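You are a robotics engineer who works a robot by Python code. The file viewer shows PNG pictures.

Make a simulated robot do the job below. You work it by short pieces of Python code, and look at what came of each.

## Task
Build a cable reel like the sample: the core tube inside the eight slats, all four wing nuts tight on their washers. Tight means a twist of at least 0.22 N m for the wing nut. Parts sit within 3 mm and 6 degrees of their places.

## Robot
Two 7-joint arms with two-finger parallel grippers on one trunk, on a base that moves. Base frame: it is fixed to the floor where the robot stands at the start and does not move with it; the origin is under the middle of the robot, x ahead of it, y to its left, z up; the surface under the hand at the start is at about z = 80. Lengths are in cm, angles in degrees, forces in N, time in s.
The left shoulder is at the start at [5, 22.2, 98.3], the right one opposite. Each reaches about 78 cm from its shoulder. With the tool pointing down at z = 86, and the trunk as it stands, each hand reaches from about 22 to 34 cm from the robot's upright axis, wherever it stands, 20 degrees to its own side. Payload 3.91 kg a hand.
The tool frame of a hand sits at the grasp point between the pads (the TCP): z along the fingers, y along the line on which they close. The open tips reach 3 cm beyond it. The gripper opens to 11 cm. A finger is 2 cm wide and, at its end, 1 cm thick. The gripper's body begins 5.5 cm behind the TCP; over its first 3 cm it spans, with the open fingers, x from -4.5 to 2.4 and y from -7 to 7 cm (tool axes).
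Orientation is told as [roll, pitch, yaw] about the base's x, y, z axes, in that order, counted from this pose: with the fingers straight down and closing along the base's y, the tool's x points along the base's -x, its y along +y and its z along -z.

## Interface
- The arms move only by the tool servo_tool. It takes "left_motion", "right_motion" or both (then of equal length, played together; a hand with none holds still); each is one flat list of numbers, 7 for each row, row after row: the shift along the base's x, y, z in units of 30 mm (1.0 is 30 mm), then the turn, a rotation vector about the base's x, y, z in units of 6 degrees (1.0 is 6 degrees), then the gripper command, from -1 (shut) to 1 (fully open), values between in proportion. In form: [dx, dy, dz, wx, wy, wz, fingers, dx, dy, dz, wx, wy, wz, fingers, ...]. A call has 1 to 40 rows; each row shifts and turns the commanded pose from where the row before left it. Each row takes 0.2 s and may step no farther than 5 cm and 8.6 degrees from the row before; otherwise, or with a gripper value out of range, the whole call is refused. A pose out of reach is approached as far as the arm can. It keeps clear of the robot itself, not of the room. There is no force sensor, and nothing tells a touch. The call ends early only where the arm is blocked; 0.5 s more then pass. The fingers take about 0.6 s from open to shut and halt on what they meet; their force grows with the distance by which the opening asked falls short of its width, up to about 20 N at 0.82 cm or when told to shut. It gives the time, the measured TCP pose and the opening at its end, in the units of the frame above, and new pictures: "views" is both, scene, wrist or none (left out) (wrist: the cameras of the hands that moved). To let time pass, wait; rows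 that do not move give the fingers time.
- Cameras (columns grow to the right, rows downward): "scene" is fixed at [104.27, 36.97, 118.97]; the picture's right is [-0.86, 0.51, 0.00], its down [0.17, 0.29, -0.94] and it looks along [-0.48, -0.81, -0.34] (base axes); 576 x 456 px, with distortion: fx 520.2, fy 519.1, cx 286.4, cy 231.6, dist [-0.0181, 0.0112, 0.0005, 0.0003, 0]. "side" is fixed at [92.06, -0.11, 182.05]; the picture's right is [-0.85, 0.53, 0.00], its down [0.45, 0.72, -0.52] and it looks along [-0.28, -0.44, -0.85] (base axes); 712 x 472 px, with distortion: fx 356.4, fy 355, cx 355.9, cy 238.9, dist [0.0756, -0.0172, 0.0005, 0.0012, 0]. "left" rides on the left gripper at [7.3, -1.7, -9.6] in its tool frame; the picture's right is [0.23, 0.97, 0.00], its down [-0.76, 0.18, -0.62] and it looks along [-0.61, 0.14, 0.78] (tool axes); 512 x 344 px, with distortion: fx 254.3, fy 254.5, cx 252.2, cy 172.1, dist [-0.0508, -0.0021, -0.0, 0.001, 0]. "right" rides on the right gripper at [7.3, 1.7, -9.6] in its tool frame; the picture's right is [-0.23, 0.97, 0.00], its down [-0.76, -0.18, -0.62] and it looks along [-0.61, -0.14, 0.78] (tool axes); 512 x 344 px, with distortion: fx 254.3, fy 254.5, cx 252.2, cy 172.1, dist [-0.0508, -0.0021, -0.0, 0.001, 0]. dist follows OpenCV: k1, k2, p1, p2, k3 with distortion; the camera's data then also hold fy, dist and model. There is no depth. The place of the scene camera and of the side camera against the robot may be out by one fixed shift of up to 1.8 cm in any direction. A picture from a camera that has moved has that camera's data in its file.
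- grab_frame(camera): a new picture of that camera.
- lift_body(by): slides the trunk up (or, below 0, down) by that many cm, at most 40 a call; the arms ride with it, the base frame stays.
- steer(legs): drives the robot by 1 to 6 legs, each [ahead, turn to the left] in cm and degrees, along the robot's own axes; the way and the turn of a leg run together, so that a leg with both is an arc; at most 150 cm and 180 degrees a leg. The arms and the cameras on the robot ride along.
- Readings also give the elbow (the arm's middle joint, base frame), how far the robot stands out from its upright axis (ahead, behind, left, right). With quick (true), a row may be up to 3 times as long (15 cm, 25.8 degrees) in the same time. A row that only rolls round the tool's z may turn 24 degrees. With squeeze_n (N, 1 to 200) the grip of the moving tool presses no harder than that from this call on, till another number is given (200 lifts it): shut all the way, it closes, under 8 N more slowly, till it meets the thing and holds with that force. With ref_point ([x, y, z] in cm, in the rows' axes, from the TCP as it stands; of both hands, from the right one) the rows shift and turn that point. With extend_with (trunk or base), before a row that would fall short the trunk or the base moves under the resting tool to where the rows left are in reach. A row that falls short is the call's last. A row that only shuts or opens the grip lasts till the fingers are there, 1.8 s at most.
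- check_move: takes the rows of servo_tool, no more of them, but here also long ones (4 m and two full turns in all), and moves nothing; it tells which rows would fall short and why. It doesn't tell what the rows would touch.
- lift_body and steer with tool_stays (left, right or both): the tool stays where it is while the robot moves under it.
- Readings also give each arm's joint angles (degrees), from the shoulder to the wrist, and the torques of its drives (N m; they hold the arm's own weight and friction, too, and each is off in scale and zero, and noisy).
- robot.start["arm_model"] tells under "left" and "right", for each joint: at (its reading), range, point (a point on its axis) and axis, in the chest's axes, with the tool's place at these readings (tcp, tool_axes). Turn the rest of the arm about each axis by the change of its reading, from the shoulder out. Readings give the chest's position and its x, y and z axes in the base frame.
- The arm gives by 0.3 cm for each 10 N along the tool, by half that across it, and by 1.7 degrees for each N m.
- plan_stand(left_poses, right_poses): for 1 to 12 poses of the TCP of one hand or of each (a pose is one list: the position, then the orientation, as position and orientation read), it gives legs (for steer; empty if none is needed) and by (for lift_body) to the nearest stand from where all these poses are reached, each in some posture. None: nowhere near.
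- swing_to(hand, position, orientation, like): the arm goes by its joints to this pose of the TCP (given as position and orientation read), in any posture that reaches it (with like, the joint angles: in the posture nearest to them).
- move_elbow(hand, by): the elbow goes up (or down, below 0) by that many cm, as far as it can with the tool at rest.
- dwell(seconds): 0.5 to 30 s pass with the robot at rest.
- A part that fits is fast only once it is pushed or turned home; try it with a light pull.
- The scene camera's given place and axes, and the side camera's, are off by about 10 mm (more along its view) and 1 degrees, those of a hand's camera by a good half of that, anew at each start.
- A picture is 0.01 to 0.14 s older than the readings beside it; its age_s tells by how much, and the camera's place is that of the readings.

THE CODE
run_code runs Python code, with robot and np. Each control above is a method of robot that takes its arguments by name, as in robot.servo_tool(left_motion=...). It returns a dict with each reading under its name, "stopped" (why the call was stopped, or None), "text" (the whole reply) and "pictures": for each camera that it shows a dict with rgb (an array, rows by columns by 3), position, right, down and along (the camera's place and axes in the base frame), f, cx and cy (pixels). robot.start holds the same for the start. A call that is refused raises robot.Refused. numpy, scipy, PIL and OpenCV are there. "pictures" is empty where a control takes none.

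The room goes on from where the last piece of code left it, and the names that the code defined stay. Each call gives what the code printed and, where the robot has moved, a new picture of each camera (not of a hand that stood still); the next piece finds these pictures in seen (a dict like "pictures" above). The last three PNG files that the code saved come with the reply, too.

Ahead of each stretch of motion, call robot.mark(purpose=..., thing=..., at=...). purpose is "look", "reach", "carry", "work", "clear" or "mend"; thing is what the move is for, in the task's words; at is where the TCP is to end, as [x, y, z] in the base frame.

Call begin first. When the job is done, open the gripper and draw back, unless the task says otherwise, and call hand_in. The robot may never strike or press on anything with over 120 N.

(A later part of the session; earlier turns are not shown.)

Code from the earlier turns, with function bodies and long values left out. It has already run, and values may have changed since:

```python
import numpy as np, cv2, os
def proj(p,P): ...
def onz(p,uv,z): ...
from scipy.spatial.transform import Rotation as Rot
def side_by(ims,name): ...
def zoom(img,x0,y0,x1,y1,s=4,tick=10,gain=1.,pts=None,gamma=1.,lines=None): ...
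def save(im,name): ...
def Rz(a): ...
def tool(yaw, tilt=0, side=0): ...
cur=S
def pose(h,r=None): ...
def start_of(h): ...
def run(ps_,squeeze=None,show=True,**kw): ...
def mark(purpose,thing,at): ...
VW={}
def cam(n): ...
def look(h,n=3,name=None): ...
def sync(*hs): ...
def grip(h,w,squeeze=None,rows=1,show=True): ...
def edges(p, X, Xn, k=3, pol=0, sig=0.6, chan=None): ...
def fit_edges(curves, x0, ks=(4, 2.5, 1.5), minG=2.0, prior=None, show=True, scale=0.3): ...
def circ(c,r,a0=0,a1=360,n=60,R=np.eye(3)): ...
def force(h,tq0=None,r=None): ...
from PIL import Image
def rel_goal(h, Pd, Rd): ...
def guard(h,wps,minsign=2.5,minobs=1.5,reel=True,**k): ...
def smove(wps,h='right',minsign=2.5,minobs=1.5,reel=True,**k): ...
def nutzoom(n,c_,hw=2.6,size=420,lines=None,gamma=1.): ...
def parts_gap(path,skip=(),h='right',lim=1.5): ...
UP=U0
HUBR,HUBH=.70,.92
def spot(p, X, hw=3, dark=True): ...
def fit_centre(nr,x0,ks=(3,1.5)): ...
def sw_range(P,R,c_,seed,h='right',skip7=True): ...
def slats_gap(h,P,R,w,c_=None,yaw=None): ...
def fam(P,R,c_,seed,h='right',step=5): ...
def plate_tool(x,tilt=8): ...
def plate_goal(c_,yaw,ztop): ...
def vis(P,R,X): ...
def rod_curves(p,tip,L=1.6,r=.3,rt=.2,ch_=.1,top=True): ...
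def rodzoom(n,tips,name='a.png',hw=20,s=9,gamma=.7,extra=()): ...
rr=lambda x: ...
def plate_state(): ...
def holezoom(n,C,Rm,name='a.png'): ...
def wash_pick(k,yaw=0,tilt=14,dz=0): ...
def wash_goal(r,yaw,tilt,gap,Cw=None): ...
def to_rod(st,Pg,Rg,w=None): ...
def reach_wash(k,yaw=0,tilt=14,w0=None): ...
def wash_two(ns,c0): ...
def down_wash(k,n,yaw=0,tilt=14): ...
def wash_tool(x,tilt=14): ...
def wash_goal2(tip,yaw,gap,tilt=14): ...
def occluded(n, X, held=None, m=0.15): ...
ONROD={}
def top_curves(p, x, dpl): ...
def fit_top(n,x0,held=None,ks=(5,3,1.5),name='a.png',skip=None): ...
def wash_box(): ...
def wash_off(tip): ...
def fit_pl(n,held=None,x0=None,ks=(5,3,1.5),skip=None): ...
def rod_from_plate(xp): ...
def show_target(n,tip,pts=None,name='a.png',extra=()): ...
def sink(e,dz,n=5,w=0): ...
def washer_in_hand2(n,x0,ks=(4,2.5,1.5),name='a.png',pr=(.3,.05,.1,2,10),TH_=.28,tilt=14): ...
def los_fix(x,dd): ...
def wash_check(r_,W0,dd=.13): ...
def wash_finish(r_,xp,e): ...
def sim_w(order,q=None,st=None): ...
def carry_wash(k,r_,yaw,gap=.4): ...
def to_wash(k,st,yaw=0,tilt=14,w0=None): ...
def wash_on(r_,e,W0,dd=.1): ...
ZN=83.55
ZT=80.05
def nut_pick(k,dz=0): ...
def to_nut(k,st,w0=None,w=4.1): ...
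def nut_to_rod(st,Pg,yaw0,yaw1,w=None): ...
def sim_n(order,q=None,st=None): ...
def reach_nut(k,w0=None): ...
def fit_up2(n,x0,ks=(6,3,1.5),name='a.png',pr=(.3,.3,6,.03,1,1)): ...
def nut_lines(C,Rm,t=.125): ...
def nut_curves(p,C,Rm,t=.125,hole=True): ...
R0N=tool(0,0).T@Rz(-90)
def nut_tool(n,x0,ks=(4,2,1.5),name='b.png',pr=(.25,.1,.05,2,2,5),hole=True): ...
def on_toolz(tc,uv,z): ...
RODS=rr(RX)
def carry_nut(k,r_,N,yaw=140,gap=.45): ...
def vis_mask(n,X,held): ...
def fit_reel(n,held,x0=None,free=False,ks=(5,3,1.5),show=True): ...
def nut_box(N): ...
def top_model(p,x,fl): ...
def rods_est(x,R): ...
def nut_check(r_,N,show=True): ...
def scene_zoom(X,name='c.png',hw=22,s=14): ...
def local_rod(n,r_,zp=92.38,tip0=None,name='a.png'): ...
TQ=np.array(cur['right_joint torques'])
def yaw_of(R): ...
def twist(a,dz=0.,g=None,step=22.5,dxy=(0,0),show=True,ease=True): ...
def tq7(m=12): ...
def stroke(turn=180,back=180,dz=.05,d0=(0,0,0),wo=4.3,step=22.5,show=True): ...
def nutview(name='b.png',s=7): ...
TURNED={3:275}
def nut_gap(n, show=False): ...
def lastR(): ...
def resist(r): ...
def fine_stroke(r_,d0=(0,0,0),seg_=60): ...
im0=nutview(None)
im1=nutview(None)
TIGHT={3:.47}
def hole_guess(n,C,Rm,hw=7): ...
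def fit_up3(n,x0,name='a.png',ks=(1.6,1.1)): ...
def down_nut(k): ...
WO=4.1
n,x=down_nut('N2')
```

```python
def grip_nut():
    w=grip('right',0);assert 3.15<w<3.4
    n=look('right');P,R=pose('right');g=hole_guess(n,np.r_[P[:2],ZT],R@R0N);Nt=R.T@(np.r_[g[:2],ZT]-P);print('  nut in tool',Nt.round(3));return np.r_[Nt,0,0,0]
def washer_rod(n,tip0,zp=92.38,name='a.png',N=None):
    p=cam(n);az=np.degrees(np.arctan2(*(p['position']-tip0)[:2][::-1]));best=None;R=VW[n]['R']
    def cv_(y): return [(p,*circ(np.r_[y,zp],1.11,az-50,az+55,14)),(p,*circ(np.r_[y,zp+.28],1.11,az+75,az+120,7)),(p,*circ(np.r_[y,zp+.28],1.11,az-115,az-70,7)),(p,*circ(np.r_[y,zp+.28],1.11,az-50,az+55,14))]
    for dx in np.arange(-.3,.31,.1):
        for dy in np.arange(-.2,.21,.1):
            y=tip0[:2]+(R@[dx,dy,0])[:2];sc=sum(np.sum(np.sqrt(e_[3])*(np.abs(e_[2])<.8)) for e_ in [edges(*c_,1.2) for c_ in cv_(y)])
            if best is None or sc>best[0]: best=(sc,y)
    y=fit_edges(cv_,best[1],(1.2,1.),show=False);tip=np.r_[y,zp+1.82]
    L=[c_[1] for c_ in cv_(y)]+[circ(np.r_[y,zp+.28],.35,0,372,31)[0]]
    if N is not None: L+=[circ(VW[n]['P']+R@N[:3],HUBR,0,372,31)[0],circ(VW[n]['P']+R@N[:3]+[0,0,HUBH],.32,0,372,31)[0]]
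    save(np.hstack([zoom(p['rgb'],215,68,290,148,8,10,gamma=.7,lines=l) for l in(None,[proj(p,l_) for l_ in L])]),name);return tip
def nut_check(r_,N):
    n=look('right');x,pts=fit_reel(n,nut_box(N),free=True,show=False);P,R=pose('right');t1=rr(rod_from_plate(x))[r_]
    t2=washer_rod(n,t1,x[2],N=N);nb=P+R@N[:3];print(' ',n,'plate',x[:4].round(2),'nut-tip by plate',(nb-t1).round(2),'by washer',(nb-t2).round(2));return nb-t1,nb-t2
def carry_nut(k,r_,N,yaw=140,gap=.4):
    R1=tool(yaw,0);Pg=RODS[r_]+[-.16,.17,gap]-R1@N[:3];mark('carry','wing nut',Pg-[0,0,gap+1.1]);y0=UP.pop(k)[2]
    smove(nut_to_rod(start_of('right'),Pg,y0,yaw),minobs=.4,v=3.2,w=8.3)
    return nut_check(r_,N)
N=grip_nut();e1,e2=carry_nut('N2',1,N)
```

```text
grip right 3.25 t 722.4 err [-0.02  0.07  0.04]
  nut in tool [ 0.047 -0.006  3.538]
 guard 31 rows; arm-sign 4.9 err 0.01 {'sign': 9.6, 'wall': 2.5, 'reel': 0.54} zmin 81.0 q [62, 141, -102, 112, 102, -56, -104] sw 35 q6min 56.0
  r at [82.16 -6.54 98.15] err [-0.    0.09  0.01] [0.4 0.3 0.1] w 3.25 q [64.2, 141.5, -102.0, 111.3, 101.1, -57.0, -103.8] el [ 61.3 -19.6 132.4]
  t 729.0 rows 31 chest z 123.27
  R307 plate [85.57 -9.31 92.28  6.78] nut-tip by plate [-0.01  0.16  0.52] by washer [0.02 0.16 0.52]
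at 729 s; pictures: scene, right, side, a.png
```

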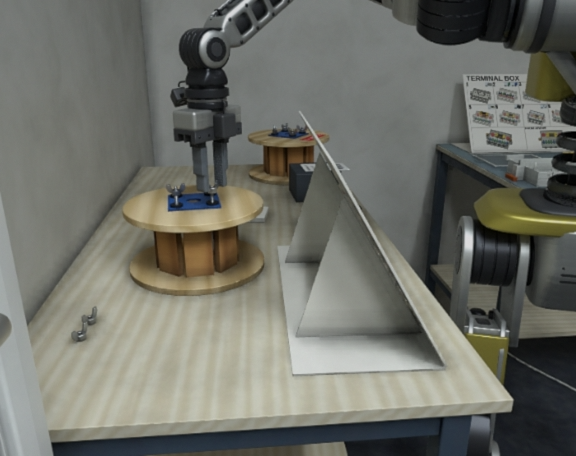

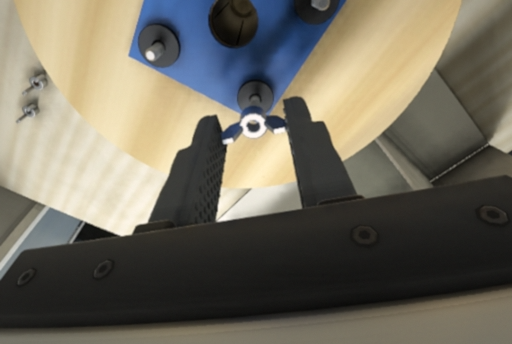

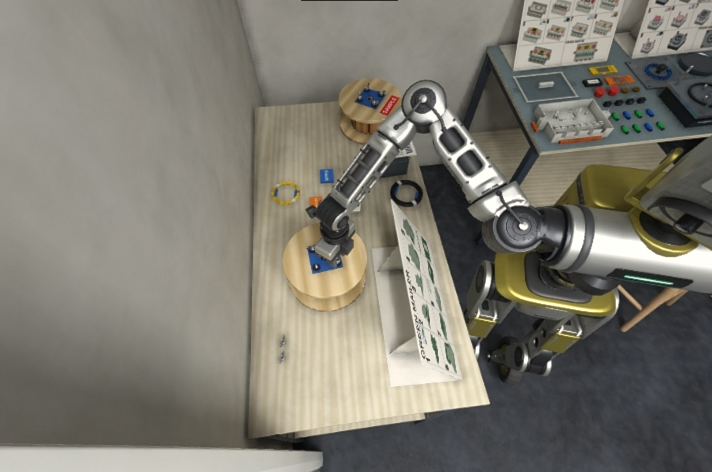

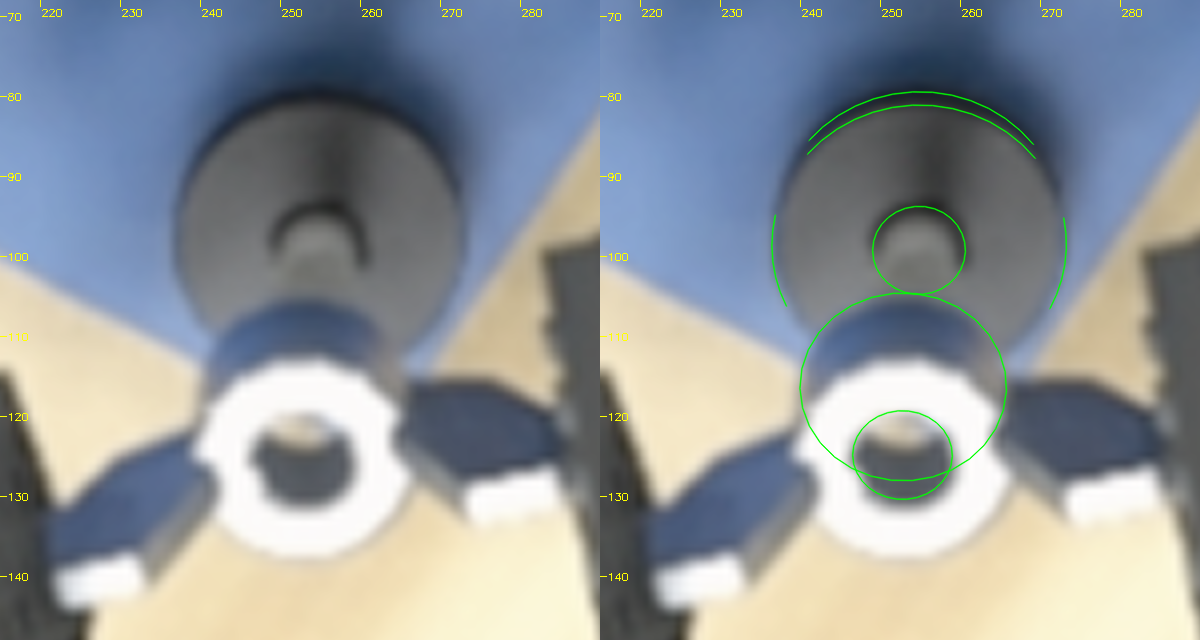

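```python
N[0]=.015
def nut_on(r_,e):
    sink(e*.8,e[2]-.14,n=2);e1,e2=nut_check(r_,N);e=(e1+2*e2)/3
    if np.linalg.norm(e[:2])>.13: print('not lined up');return e
    global TQ;TQ=np.array(cur['right_joint torques'])
    sink(e*.7,e[2]+.28,n=3);F=force('right',TQ)[0];P,R=pose('right');Pc,_=start_of('right');print(' F',F,'nut bottom',(P+R@N[:3])[2].round(2));nutview();return e
e=nut_on(1,(e1+e2)/2)
```

```text
r at [82.22 -6.61 97.88] err [0.05 0.15 0.12] [0.4 0.2 0.2] w 3.25 q [64.4, 141.3, -102.5, 111.1, 100.8, -56.6, -103.8] el [ 61.9 -19.7 132.4]
  t 729.7 rows 2 chest z 123.27
 F [ 1.3  0.6 -2.9]
  R308 plate [85.63 -9.31 92.3   6.85] nut-tip by plate [-0.03  0.12  0.22] by washer [0.06 0.03 0.22]
  r at [82.18 -6.67 97.27] err [0.04 0.13 0.01] [0.4 0.3 0.1] w 3.25 q [64.7, 140.8, -103.6, 110.8, 100.4, -55.8, -103.7] el [ 61.9 -19.5 132.4]
  t 730.9 rows 3 chest z 123.24
 F [-0.7 -0.6  1.5]
 F [-0.7 -0.6  1.5] nut bottom 93.73
at 731 s; pictures: scene, right, side, a.png, b.png
```

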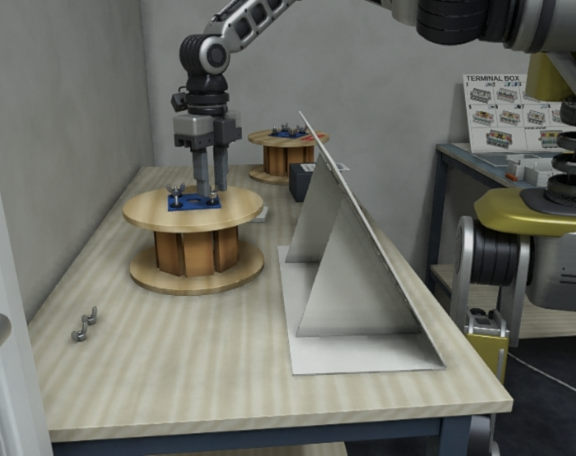

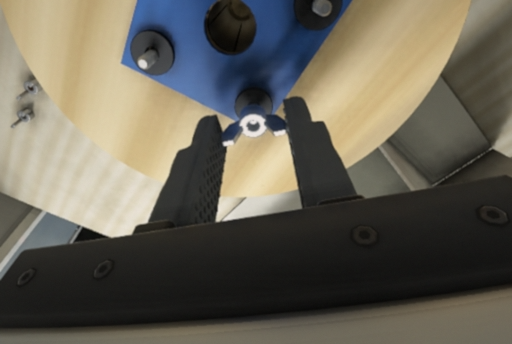

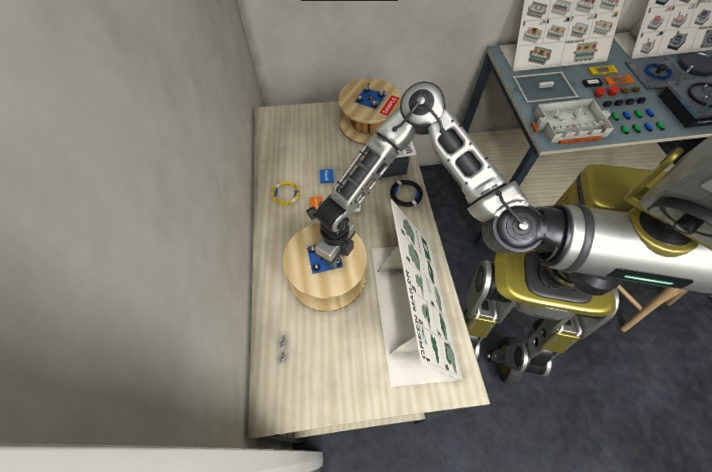

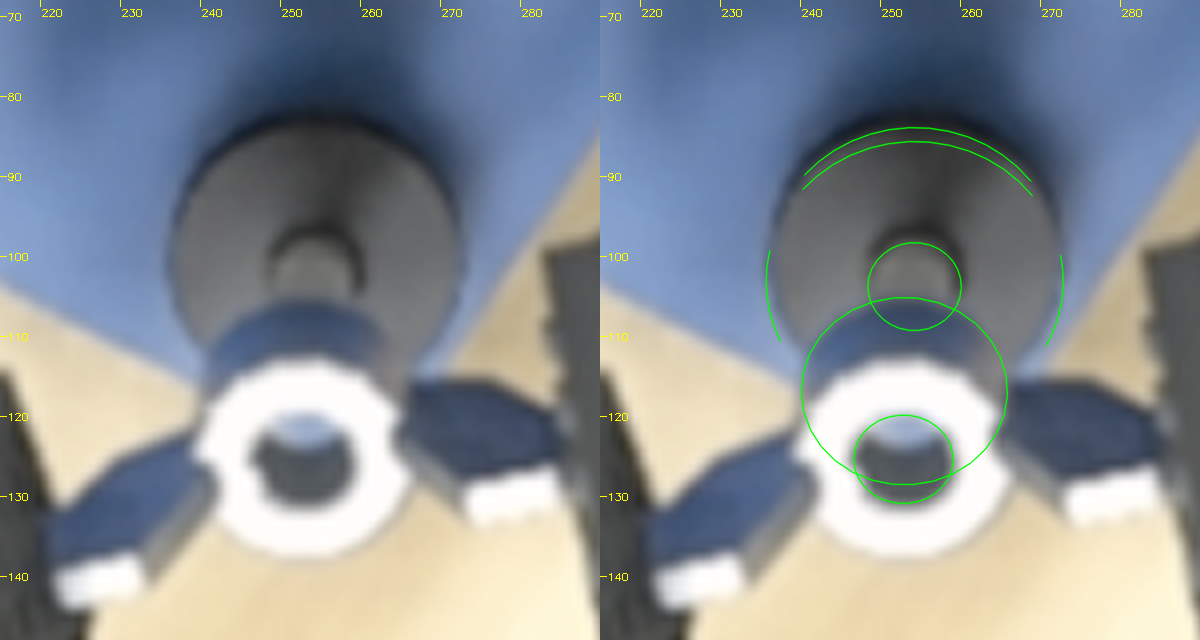

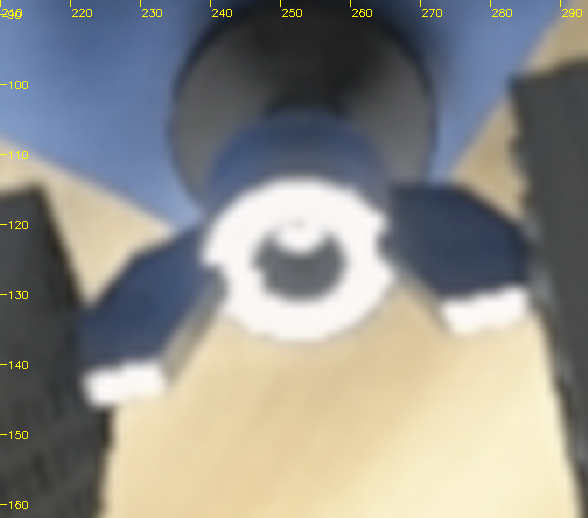

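```python
P,R=pose('right');b=R[:2,0]*.1
Pc,Rc=start_of('right');run({'right':[(Pc+np.r_[b*min(1,k/2),-.8*k/4],Rc,0) for k in range(1,5)]})
F=force('right',TQ)[0];P,R=pose('right');print(' F',F,'nut bottom',(P+R@N[:3])[2].round(2));nutview();k=scene_zoom(RODS[1])
```

```text
r at [82.32 -6.83 96.74] err [0.1  0.03 0.28] [0.3 0.1 0.1] w 3.26 q [65.0, 140.2, -104.7, 110.2, 99.9, -54.9, -103.7] el [ 62.2 -19.5 132.1]
  t 731.8 rows 4 chest z 123.28
 F [-1.1 -1.2  8.7] nut bottom 93.2
at 732 s; pictures: scene, right, side, b.png, c.png
```

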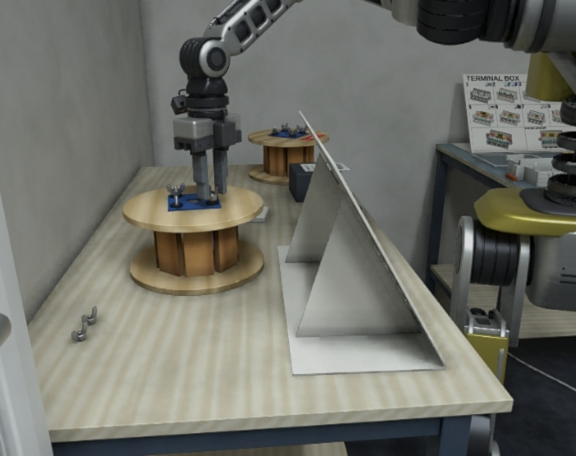

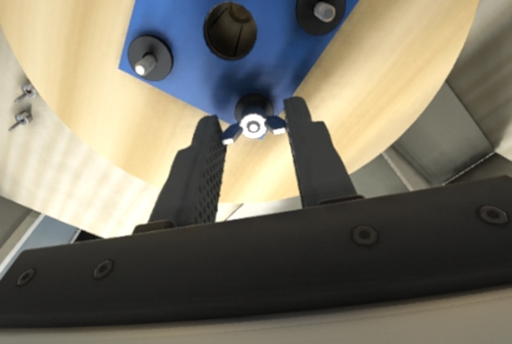

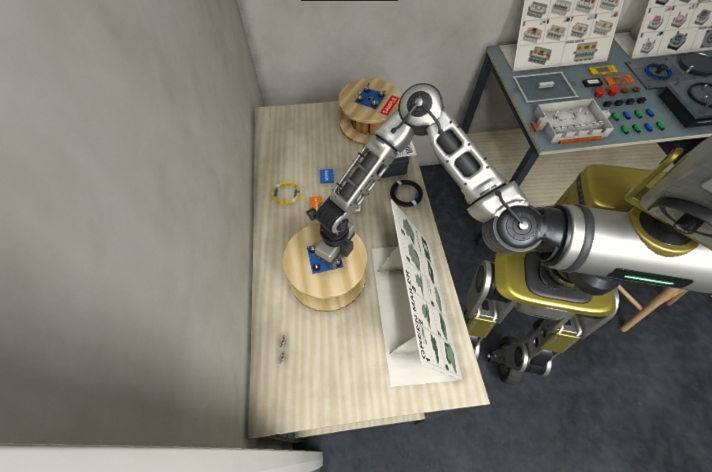

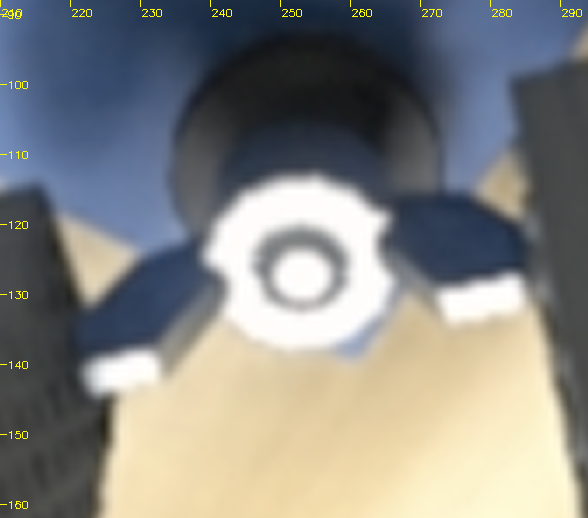

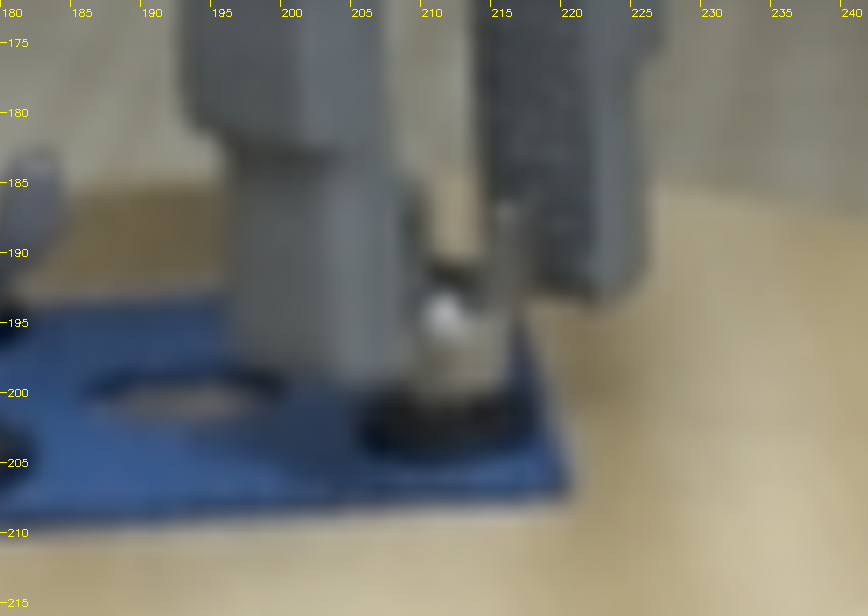

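```python
def first_turn(r_,a=275,dz=0.):
    mark('work','wing nut',pose('right')[0]-[0,0,.4])
    Pc,Rc=start_of('right');wp=[(Pc,Rc@Rz(a*f),0) for f in(1/3,2/3,1)];assert guard('right',wp,reel=False,minobs=3,w=22)
    twist(a,dz);TURNED[r_]=a
    tq0=np.array(cur['right_joint torques']);P0=pose('right')[0];ez=P0[2]-start_of('right')[0][2]
    up=max(ez,0)+.22;sink(np.zeros(2),-up,n=2);rose=pose('right')[0][2]-P0[2];print(' asked',round(up,2),'rose',rose.round(2));nutview();return rose,up
rose,up=first_turn(1)
```

```text
guard 15 rows; arm-sign 10.3 err 0.01 {'sign': 4.9, 'wall': 17.5} zmin 93.5 q [18, 133, -98, 110, 148, -24, 141] sw 77 q6min 24.0
 yaw -134.6 P [82.28 -6.74 96.63] err [0.06 0.12 0.17] rot err [-0.1 -0.2 -0.4] w 3.25 tq [-3.4, 10.79, -0.82, -0.21, 0.1, -0.01, 0.11] q [20, 133, -97, 110, 145, -25, 144] t 734.8
  r at [82.24 -6.74 96.69] err [ 0.02  0.12 -0.16] [-0.4  0.1  0.2] w 3.25 q [19.2, 133.4, -97.2, 110.7, 144.9, -25.4, 144.3] el [ 68.6  -7.5 141.3]
  t 735.5 rows 2 chest z 123.14
 F [ 0.5 -1.8 -8.3]
 asked 0.39 rose 0.06
at 736 s; pictures: scene, right, side, b.png
```

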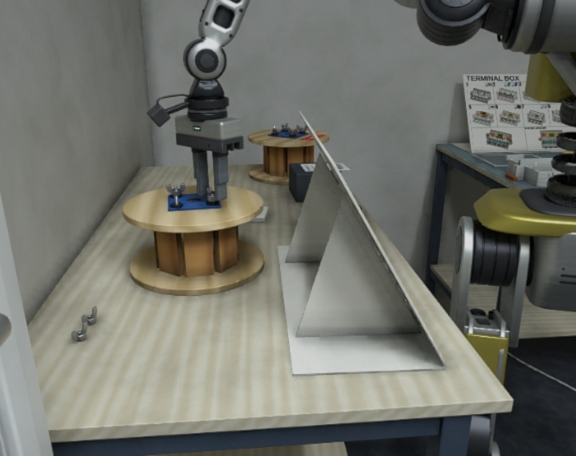

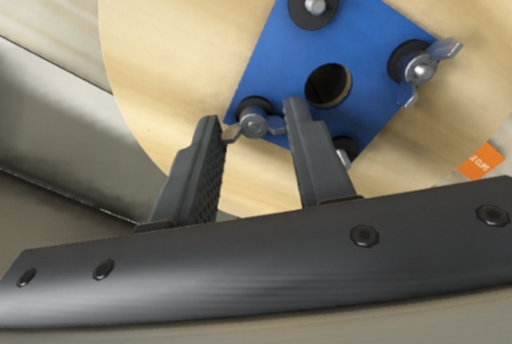

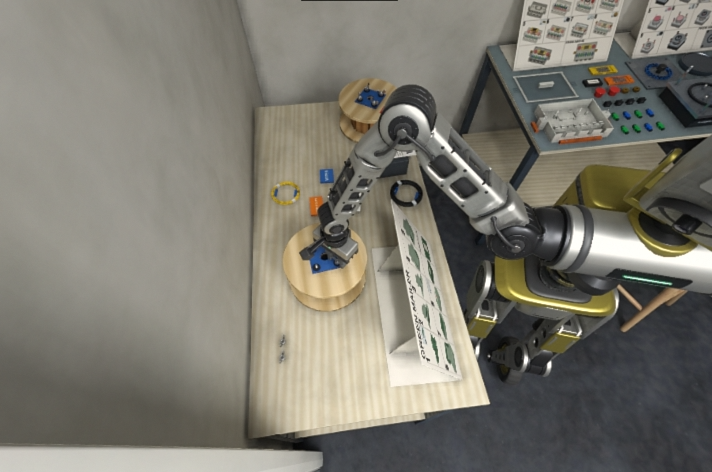

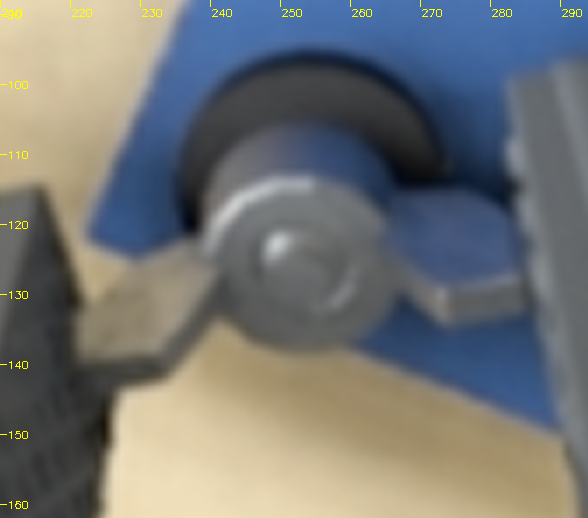

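```python
def hand_state():
    n=look('right');x,pts=fit_reel(n,[(np.array([-1.8,-1.8,1.]),np.array([1.8,1.8,3.6]))],free=True,show=False);P,R=pose('right')
    print('   fingertips over washer',(P[2]-2.95-x[2]-.28).round(2),'reel',x[:4].round(2));return P[2]-2.95-x[2]-.28,zoom(VW[n]['rgb'],210,88,294,162,5,10,gamma=.8)
def stalls(r): return r['right_joint torques'][6]>.17
r=stroke(turn=248,back=248,dz=.06,d0=(0.0,.03,-.36));TURNED[1]+=248;h_,im=hand_state();ims=[im]
r=stroke(turn=183,back=183,dz=.04);TURNED[1]+=183;h_,im=hand_state();ims.append(im);side_by(ims,'b.png')
```

```text
yaw -135.1 P [82.22 -6.79 96.36] err [-0.    0.04 -0.07] rot err [ 0.  -0.2  0.1] w 1.32 tq7 0.06 q [21, 133, -98, 110, 142, -26, 146] t 742.5
   fingertips over washer 0.82 reel [85.51 -9.46 92.31  6.98]
 yaw -134.9 P [82.29 -6.74 96.33] err [ 0.07  0.09 -0.06] rot err [-0.   0.3 -0.1] w 1.32 tq7 0.07 q [23, 133, -99, 110, 140, -26, 148] t 747.9
   fingertips over washer 0.75 reel [85.56 -9.44 92.35  7.05]
at 748 s; pictures: scene, right, side, b.png
```

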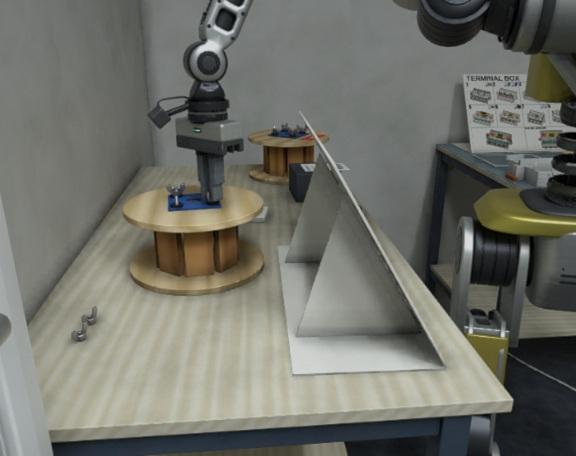

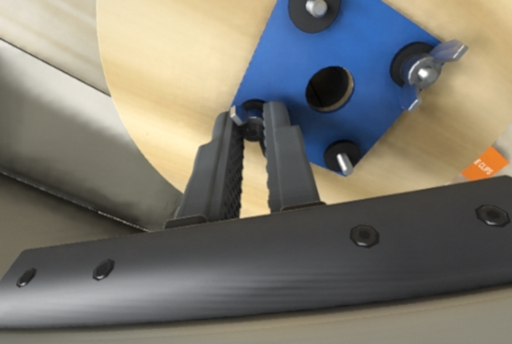

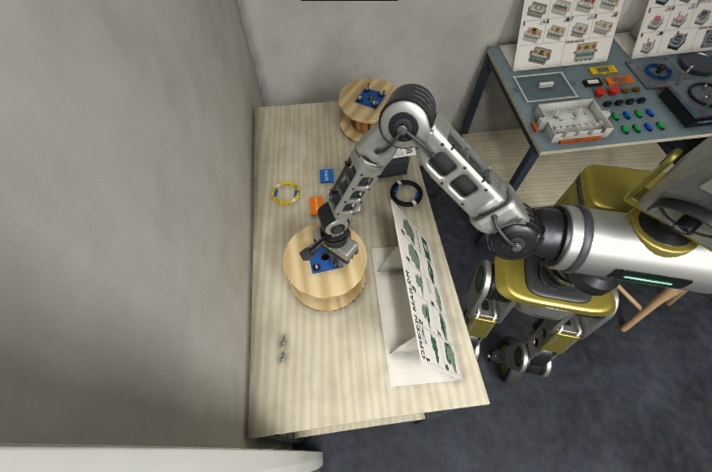

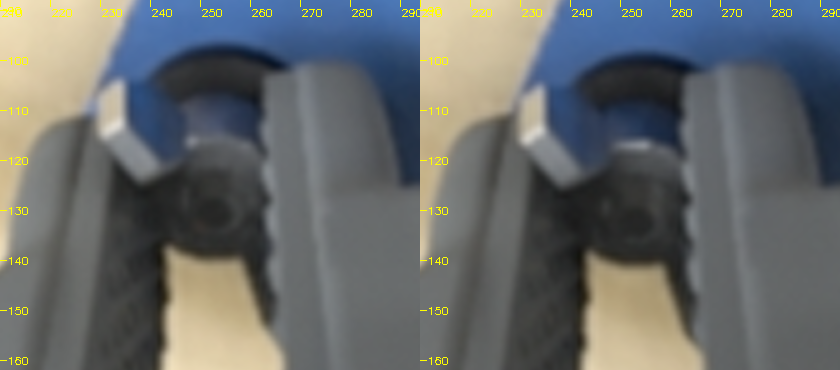

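```python
def run_down(r_,upto):
    ims=[]
    while TURNED[r_]+180<=upto:
        r=stroke(dz=.05);TURNED[r_]+=180;h_,im=hand_state();ims.append(im)
        if stalls(r) or r['right_width']>1.45 or r['right_width']<1.2: print('early resistance');side_by(ims[-3:],'b.png');return True
    side_by(ims[-3:],'b.png');return False
def tighten(r_,first=90,goal=.43,ymin=-137):
    # flat grip; short turns until the wrist torque reaches the goal
    r=stroke(turn=first,dz=.025);TURNED[r_]+=first
    for i in range(14):
        t=r['right_joint torques'][6];P,R=pose('right');Pc,Rc=start_of('right');give=-np.degrees(Rot.from_matrix(Rc.T@R).as_rotvec())[2]
        if t>=goal or r['right_width']>1.7: break
        a=45 if t<.13 else float(np.clip((goal+.04-t)/.0065+(8 if r['right_width']<1.34 else 0),8,35));room=yaw_of(Rc)-ymin
        if room<8:
            a=min(a,35);r=stroke(turn=a,dz=.01);TURNED[r_]+=a;continue
        a=min(a,room);r=twist(a,.1*a/360);TURNED[r_]+=a
    h_,im=hand_state();save(im,'c.png');print('turned',TURNED[r_],'torque',r['right_joint torques'][6]);return r
if not run_down(1,1260): r=tighten(1,first=110)
```

```text
yaw -135.1 P [82.25 -6.73 96.35] err [0.03 0.1  0.01] rot err [-0.1 -0.2  0.1] w 1.32 tq7 0.08 q [23, 133, -98, 110, 139, -27, 149] t 753.1
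   fingertips over washer 0.73 reel [85.54 -9.4  92.39  7.11]
 yaw -134.9 P [82.24 -6.75 96.3 ] err [0.02 0.08 0.01] rot err [-0.1 -0.2 -0.1] w 1.32 tq7 0.08 q [24, 133, -99, 110, 137, -27, 151] t 758.2
   fingertips over washer 0.69 reel [85.55 -9.42 92.38  6.73]
 yaw -135.0 P [82.2  -6.76 96.2 ] err [-0.02  0.07 -0.04] rot err [0.3 0.1 0. ] w 1.32 tq7 0.06 q [25, 133, -99, 110, 137, -27, 150] t 763.1
   fingertips over washer 0.65 reel [85.45 -9.46 92.32  6.16]
 yaw -64.8 P [82.22 -6.72 96.12] err [ 0.    0.11 -0.1 ] rot err [-0.3 -0.2 -0.2] w 1.32 tq7 0.11 q [42, 135, -103, 111, 116, -37, 95] t 767.5
 yaw -109.6 P [82.3  -6.69 96.1 ] err [ 0.09  0.14 -0.11] rot err [ 0.2 -0.2 -0.4] w 1.32 tq [-3.97, 11.62, 0.06, -0.85, 0.0, -0.2, 0.08] q [32, 134, -101, 110, 127, -31, 133] t 768.3
 yaw -136.6 P [82.26 -6.75 96.07] err [ 0.04  0.08 -0.13] rot err [-0.1  0.2 -0.4] w 1.31 tq [-4.18, 10.66, -0.42, -0.69, 0.06, -0.3, 0.19] q [26, 133, -100, 110, 135, -27, 154] t 769.1
 yaw 8.3 P [82.18 -6.75 96.03] err [-0.04  0.08 -0.16] rot err [ 0.  -0.5 -0.3] w 1.31 tq7 0.31 q [54, 138, -105, 111, 106, -45, 27] t 772.9
 yaw -24.1 P [82.22 -6.72 96.02] err [-0.    0.11 -0.16] rot err [-0.1 -0.5 -0.5] w 1.32 tq [-5.17, 7.67, 2.79, -0.46, 0.45, 0.07, 0.38] q [50, 137, -104, 111, 108, -42, 58] t 773.8
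 yaw -45.9 P [82.21 -6.69 96.01] err [-0.01  0.14 -0.16] rot err [-0.1 -0.4 -0.6] w 1.37 tq [-4.76, 8.45, 2.57, -0.46, 0.51, 0.22, 0.48] q [46, 136, -103, 111, 112, -39, 79] t 774.4
   fingertips over washer 0.52 reel [85.61 -9.27 92.27  6.66]
turned 1517.4615384615383 torque 0.48
at 774 s; pictures: scene, right, side, b.png, c.png
```

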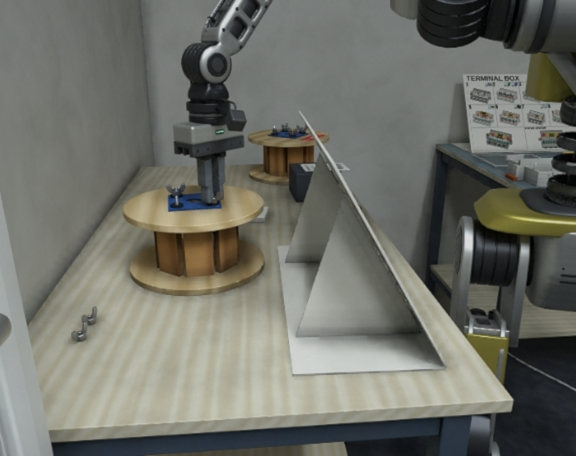

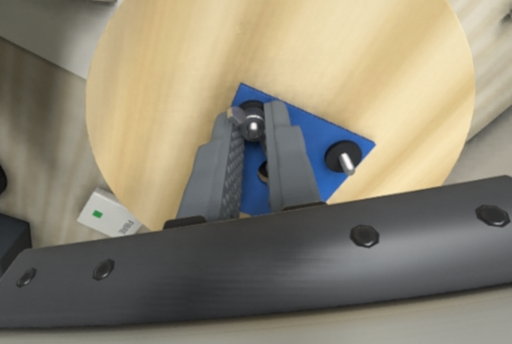

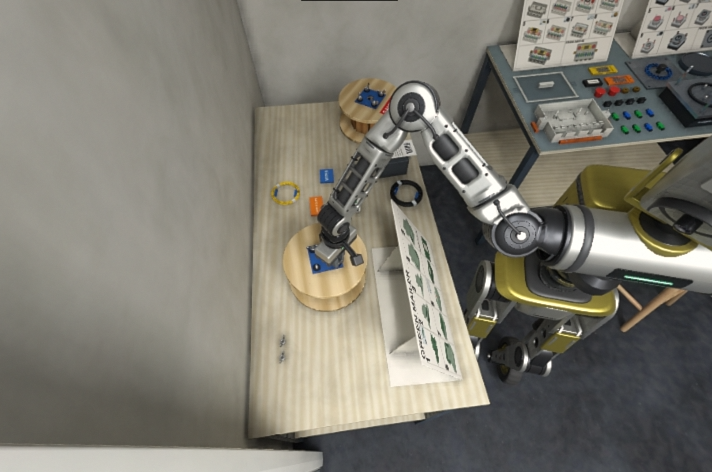

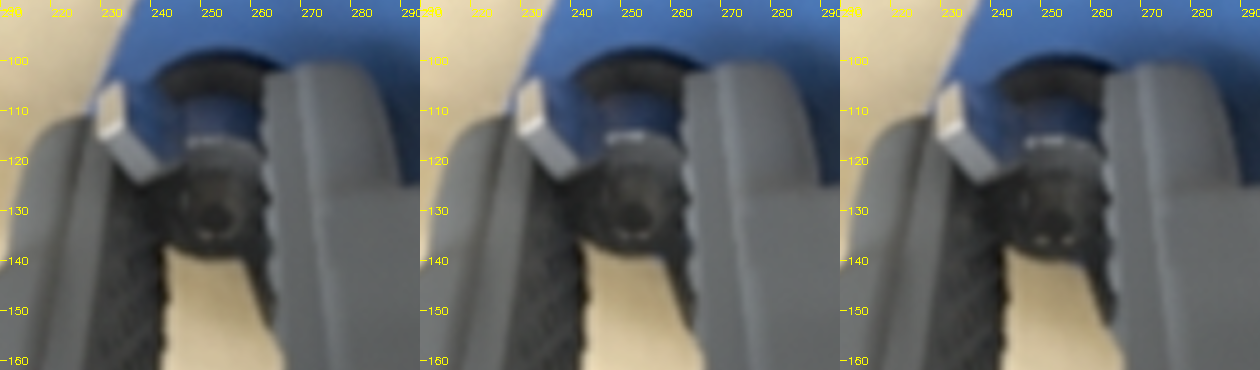

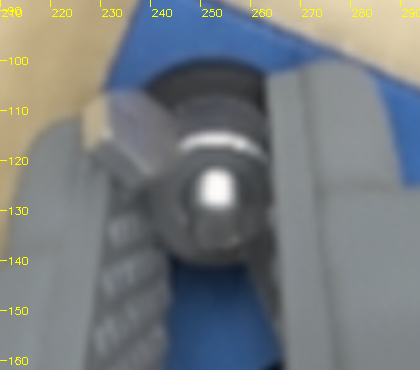

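```python
TIGHT[1]=.48;ONROD[1]='nut'
mark('clear','wing nut',pose('right')[0]+[0,0,3]);grip('right',4.1);sync('right')
def reach_nut(k):
    mark('reach','wing nut',nut_pick(k)[0])
    smove(to_nut(k,start_of('right')),reel=False,w=8)
    n=look('right');x=fit_up3(n,UP[k]);print(n,x.round(2),'was',np.round(UP[k],2));return n,x
sim_n([('N1',0,140),('N3',2,140)])
n,x=reach_nut('N1');x3=fit_up3(n,UP['N3'],name='b.png');print(x3,UP['N3'])
```

```text
grip right 4.06 t 774.9 err [-0.01  0.14 -0.16]
N1 14 arm-sign 7.9 err 0.02 {'sign': 8.1, 'wall': 4.9} reel 0.0 zmin 82.8 q [40, 80, -73, 48, 107, -61, 53] sw 28 maxstep 9.0
down 3 arm-sign 6.8 err 0.01 {'sign': 23.9, 'wall': 4.9} reel 8.57 zmin 80.5 q [38, 77, -73, 44, 109, -59, 51] sw 29 maxstep 3.0
   gaps {'N3u': 0.35}
rod0 26 arm-sign 7.0 err 0.02 {'sign': 15.7, 'wall': 4.9} reel 0.5 zmin 81.0 q [62, 132, -99, 97, 107, -59, -109] sw 35 maxstep 9.0
turn 35 arm-sign 15.2 err 0.02 {'sign': 10.5, 'wall': 13.1} reel 0.0 zmin 93.2 q [11, 126, -91, 96, 161, -31, 118] sw 80 maxstep 8.0
N3 21 arm-sign 8.5 err 0.02 {'sign': 14.8, 'wall': 4.8} reel 0.0 zmin 82.8 q [13, 84, -50, 51, 110, -59, 51] sw 32 maxstep 7.0
down 3 arm-sign 7.0 err 0.01 {'sign': 24.1, 'wall': 4.8} reel 4.9 zmin 80.5 q [14, 80, -50, 46, 108, -58, 50] sw 30 maxstep 2.0
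   gaps {}
rod2 27 arm-sign 7.3 err 0.02 {'sign': 10.7, 'wall': 4.8} reel 0.5 zmin 81.0 q [56, 143, -107, 103, 114, -49, -121] sw 46 maxstep 9.0
turn 35 arm-sign 11.3 err 0.02 {'sign': 5.5, 'wall': 18.3} reel 0.0 zmin 93.2 q [21, 131, -108, 102, 163, -27, 105] sw 82 maxstep 8.0
 guard 14 rows; arm-sign 7.9 err 0.02 {'sign': 8.1, 'wall': 4.9} zmin 82.8 q [40, 80, -73, 48, 107, -61, 53] sw 28 q6min 40.0
  r at [99.74 14.06 85.68] err [-0.08 -0.07 -0.07] [-0.1  0.2 -0.2] w 4.06 q [38.3, 80.1, -71.2, 48.1, 107.0, -61.1, 53.5] el [ 77.9   1.3 118.4]
  t 778.2 rows 14 chest z 123.18
  fit [100.007  14.024 -19.329] n 73 med px 0.41
  hole guess [100.03  14.04  80.92]
R319 [100.01  14.02 -19.33] was [ 99.83  14.13 -19.04]
  fit [100.628  10.091 -21.437] n 39 med px 0.51
  hole guess [100.6   10.08  80.92]
[100.62819134  10.09140365 -21.43670463] [ 99.85   9.78 -21.  ]
at 778 s; pictures: scene, right, side, a.png, b.png
```

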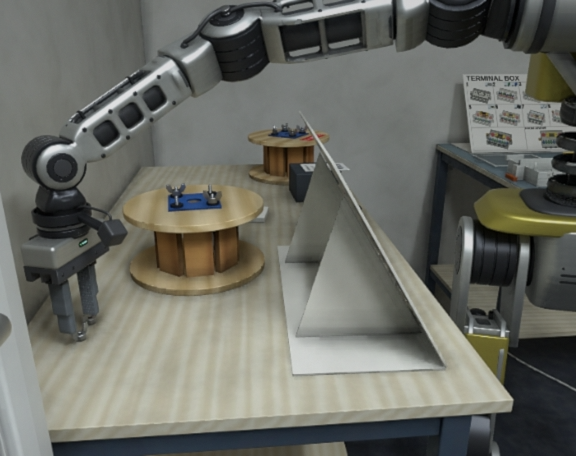

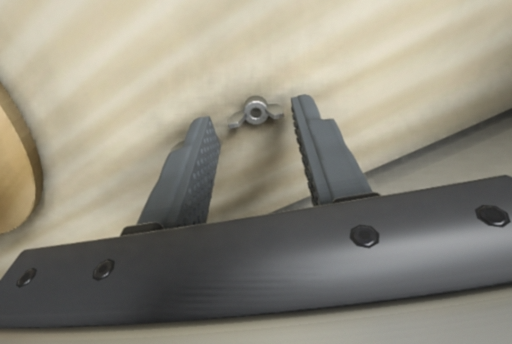

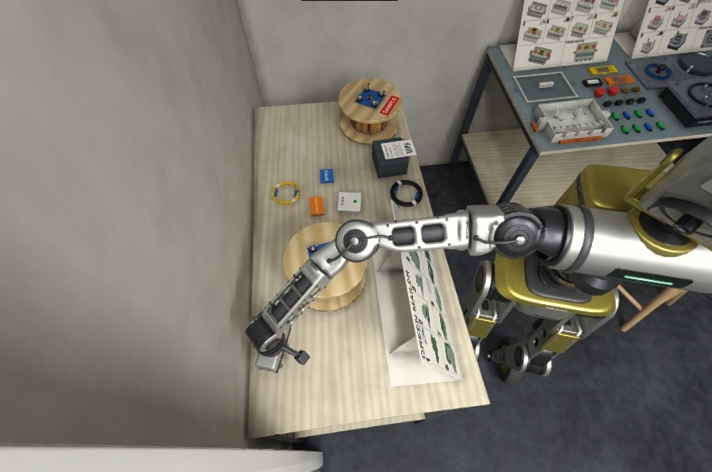

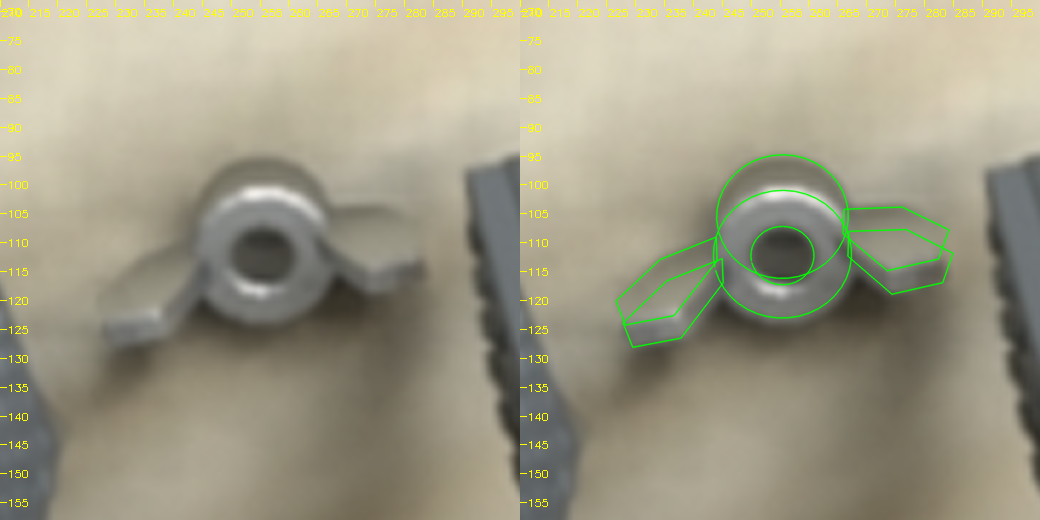

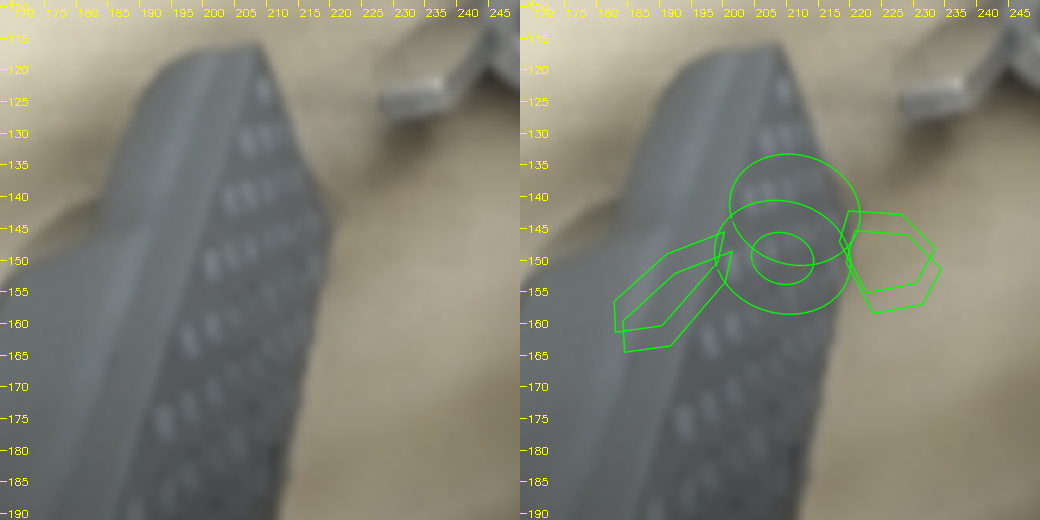

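```python
ims=[];rel=[]
for k in('R249','R257'):
    a=fit_up3(k,np.array([100.,14.05,-19.3]),name='a.png');i1=np.array(Image.open('a.png'))[:,520:];b=fit_up3(k,np.array([100.,9.7,-21.]),name='a.png');i2=np.array(Image.open('a.png'))[:,520:]
    rel.append(np.r_[b[:2]-a[:2],b[2]]);ims.append(np.hstack([i1,i2]));print(k,a.round(2),b.round(2))
save(np.vstack(ims),'a.png')
rel=np.mean(rel,0);UP['N1']=x.copy();UP['N3']=np.r_[x[:2]+rel[:2],rel[2]];print(UP)
for w in(4.1,3.9):
    print(w,parts_gap([(*nut_pick('N1',d),w) for d in(0,.7,1.4)],skip=('N1',)),parts_gap([(*nut_pick('N1',0),3.25)],skip=('N1',)))
```

```text
fit [100.044  14.089 -20.151] n 49 med px 0.27
  hole guess [100.03  14.13  80.92]
  fit [ 99.835   9.78  -20.514] n 60 med px 0.4
  hole guess [99.84  9.77 80.92]
R249 [100.04  14.09 -20.15] [ 99.84   9.78 -20.51]
  fit [100.041  14.12  -18.468] n 65 med px 0.46
  hole guess [100.04  14.15  80.92]
  fit [ 99.835   9.802 -23.034] n 60 med px 0.18
  hole guess [99.84  9.81 80.92]
R257 [100.04  14.12 -18.47] [ 99.83   9.8  -23.03]
{'N3': array([ 99.79925092,   9.7101634 , -21.77432081]), 'N1': array([100.00681026,  14.02408722, -19.329439  ])}
4.1 {'N3u': 0.16} {'N3u': 0.17}
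3.9 {'N3u': 0.16} {'N3u': 0.17}
at 778 s; pictures: a.png
```

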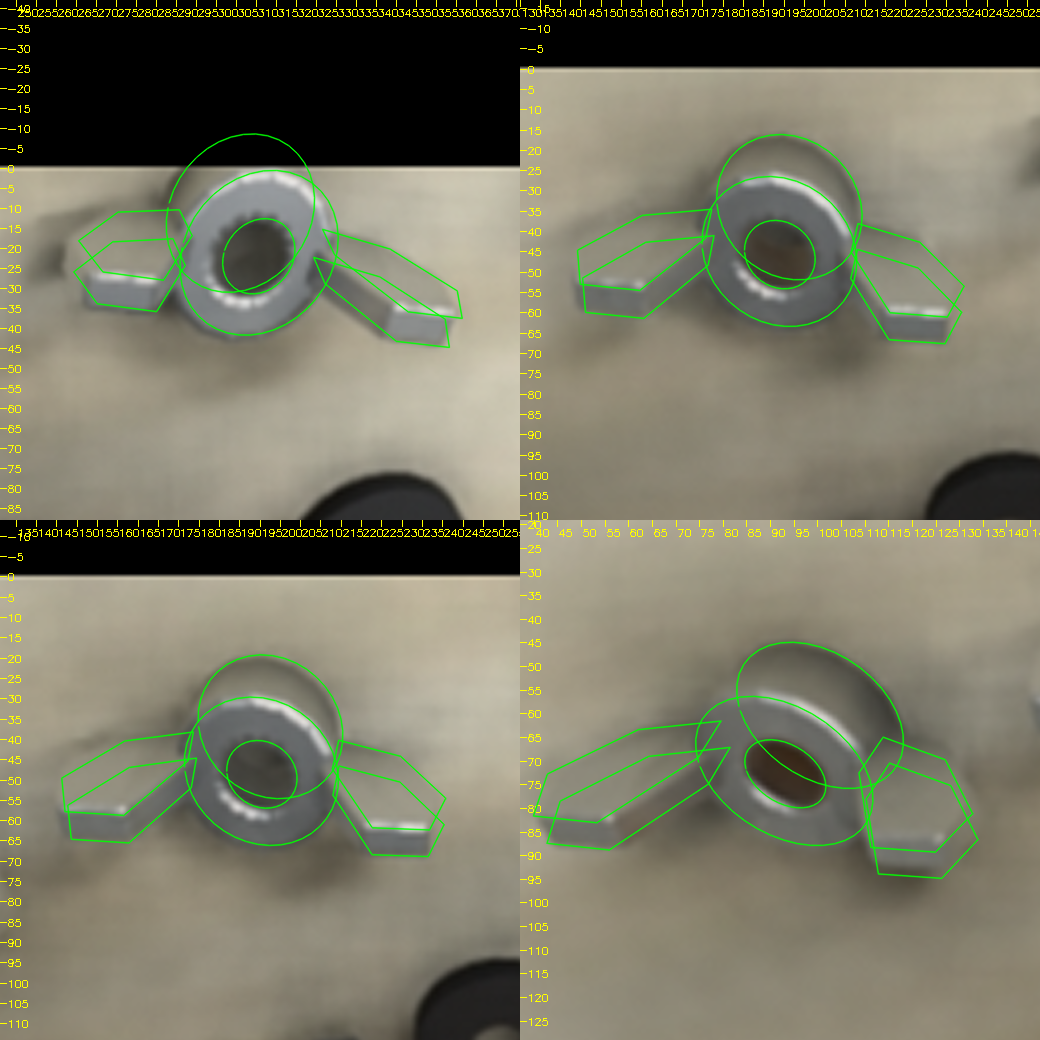

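```python
def nut_pick(k,dz=0):
    c=UP[k];R=tool(c[2]+OFFY.get(k,0),0);return np.r_[c[:2],ZN+dz]+R[:,0]*(.04 if k in OFFY else 0),R
OFFY={'N1':-5.}
print(parts_gap([(*nut_pick('N1',d),4.1) for d in(0,.7,1.4)],skip=('N1',)))
n,x=down_nut('N1');print(parts_gap([(*pose('right'),4.1)],skip=('N1',)))
```

```text
{'N3u': 0.43}
 guard 7 rows; arm-sign 6.7 err 0.02 {'sign': 23.8, 'wall': 4.7, 'reel': 8.58} zmin 80.6 q [37, 76, -71, 43, 108, -59, 56] sw 28 q6min 59.0
  r at [99.94 14.01 83.65] err [-0.08 -0.06  0.07] [-0.2  0.4  0.1] w 4.06 q [37.1, 76.3, -71.0, 42.6, 108.0, -60.1, 55.5] el [ 77.7   2.6 116.8]
  t 779.8 rows 7 chest z 123.18
  fit [ 99.984  14.059 -19.375] n 70 med px 0.24
  hole guess [99.99 14.07 80.92]
 nut in tool [-0.03  0.07  3.6 ]
{'N3u': 0.42}
at 780 s; pictures: scene, right, side, b.png
```

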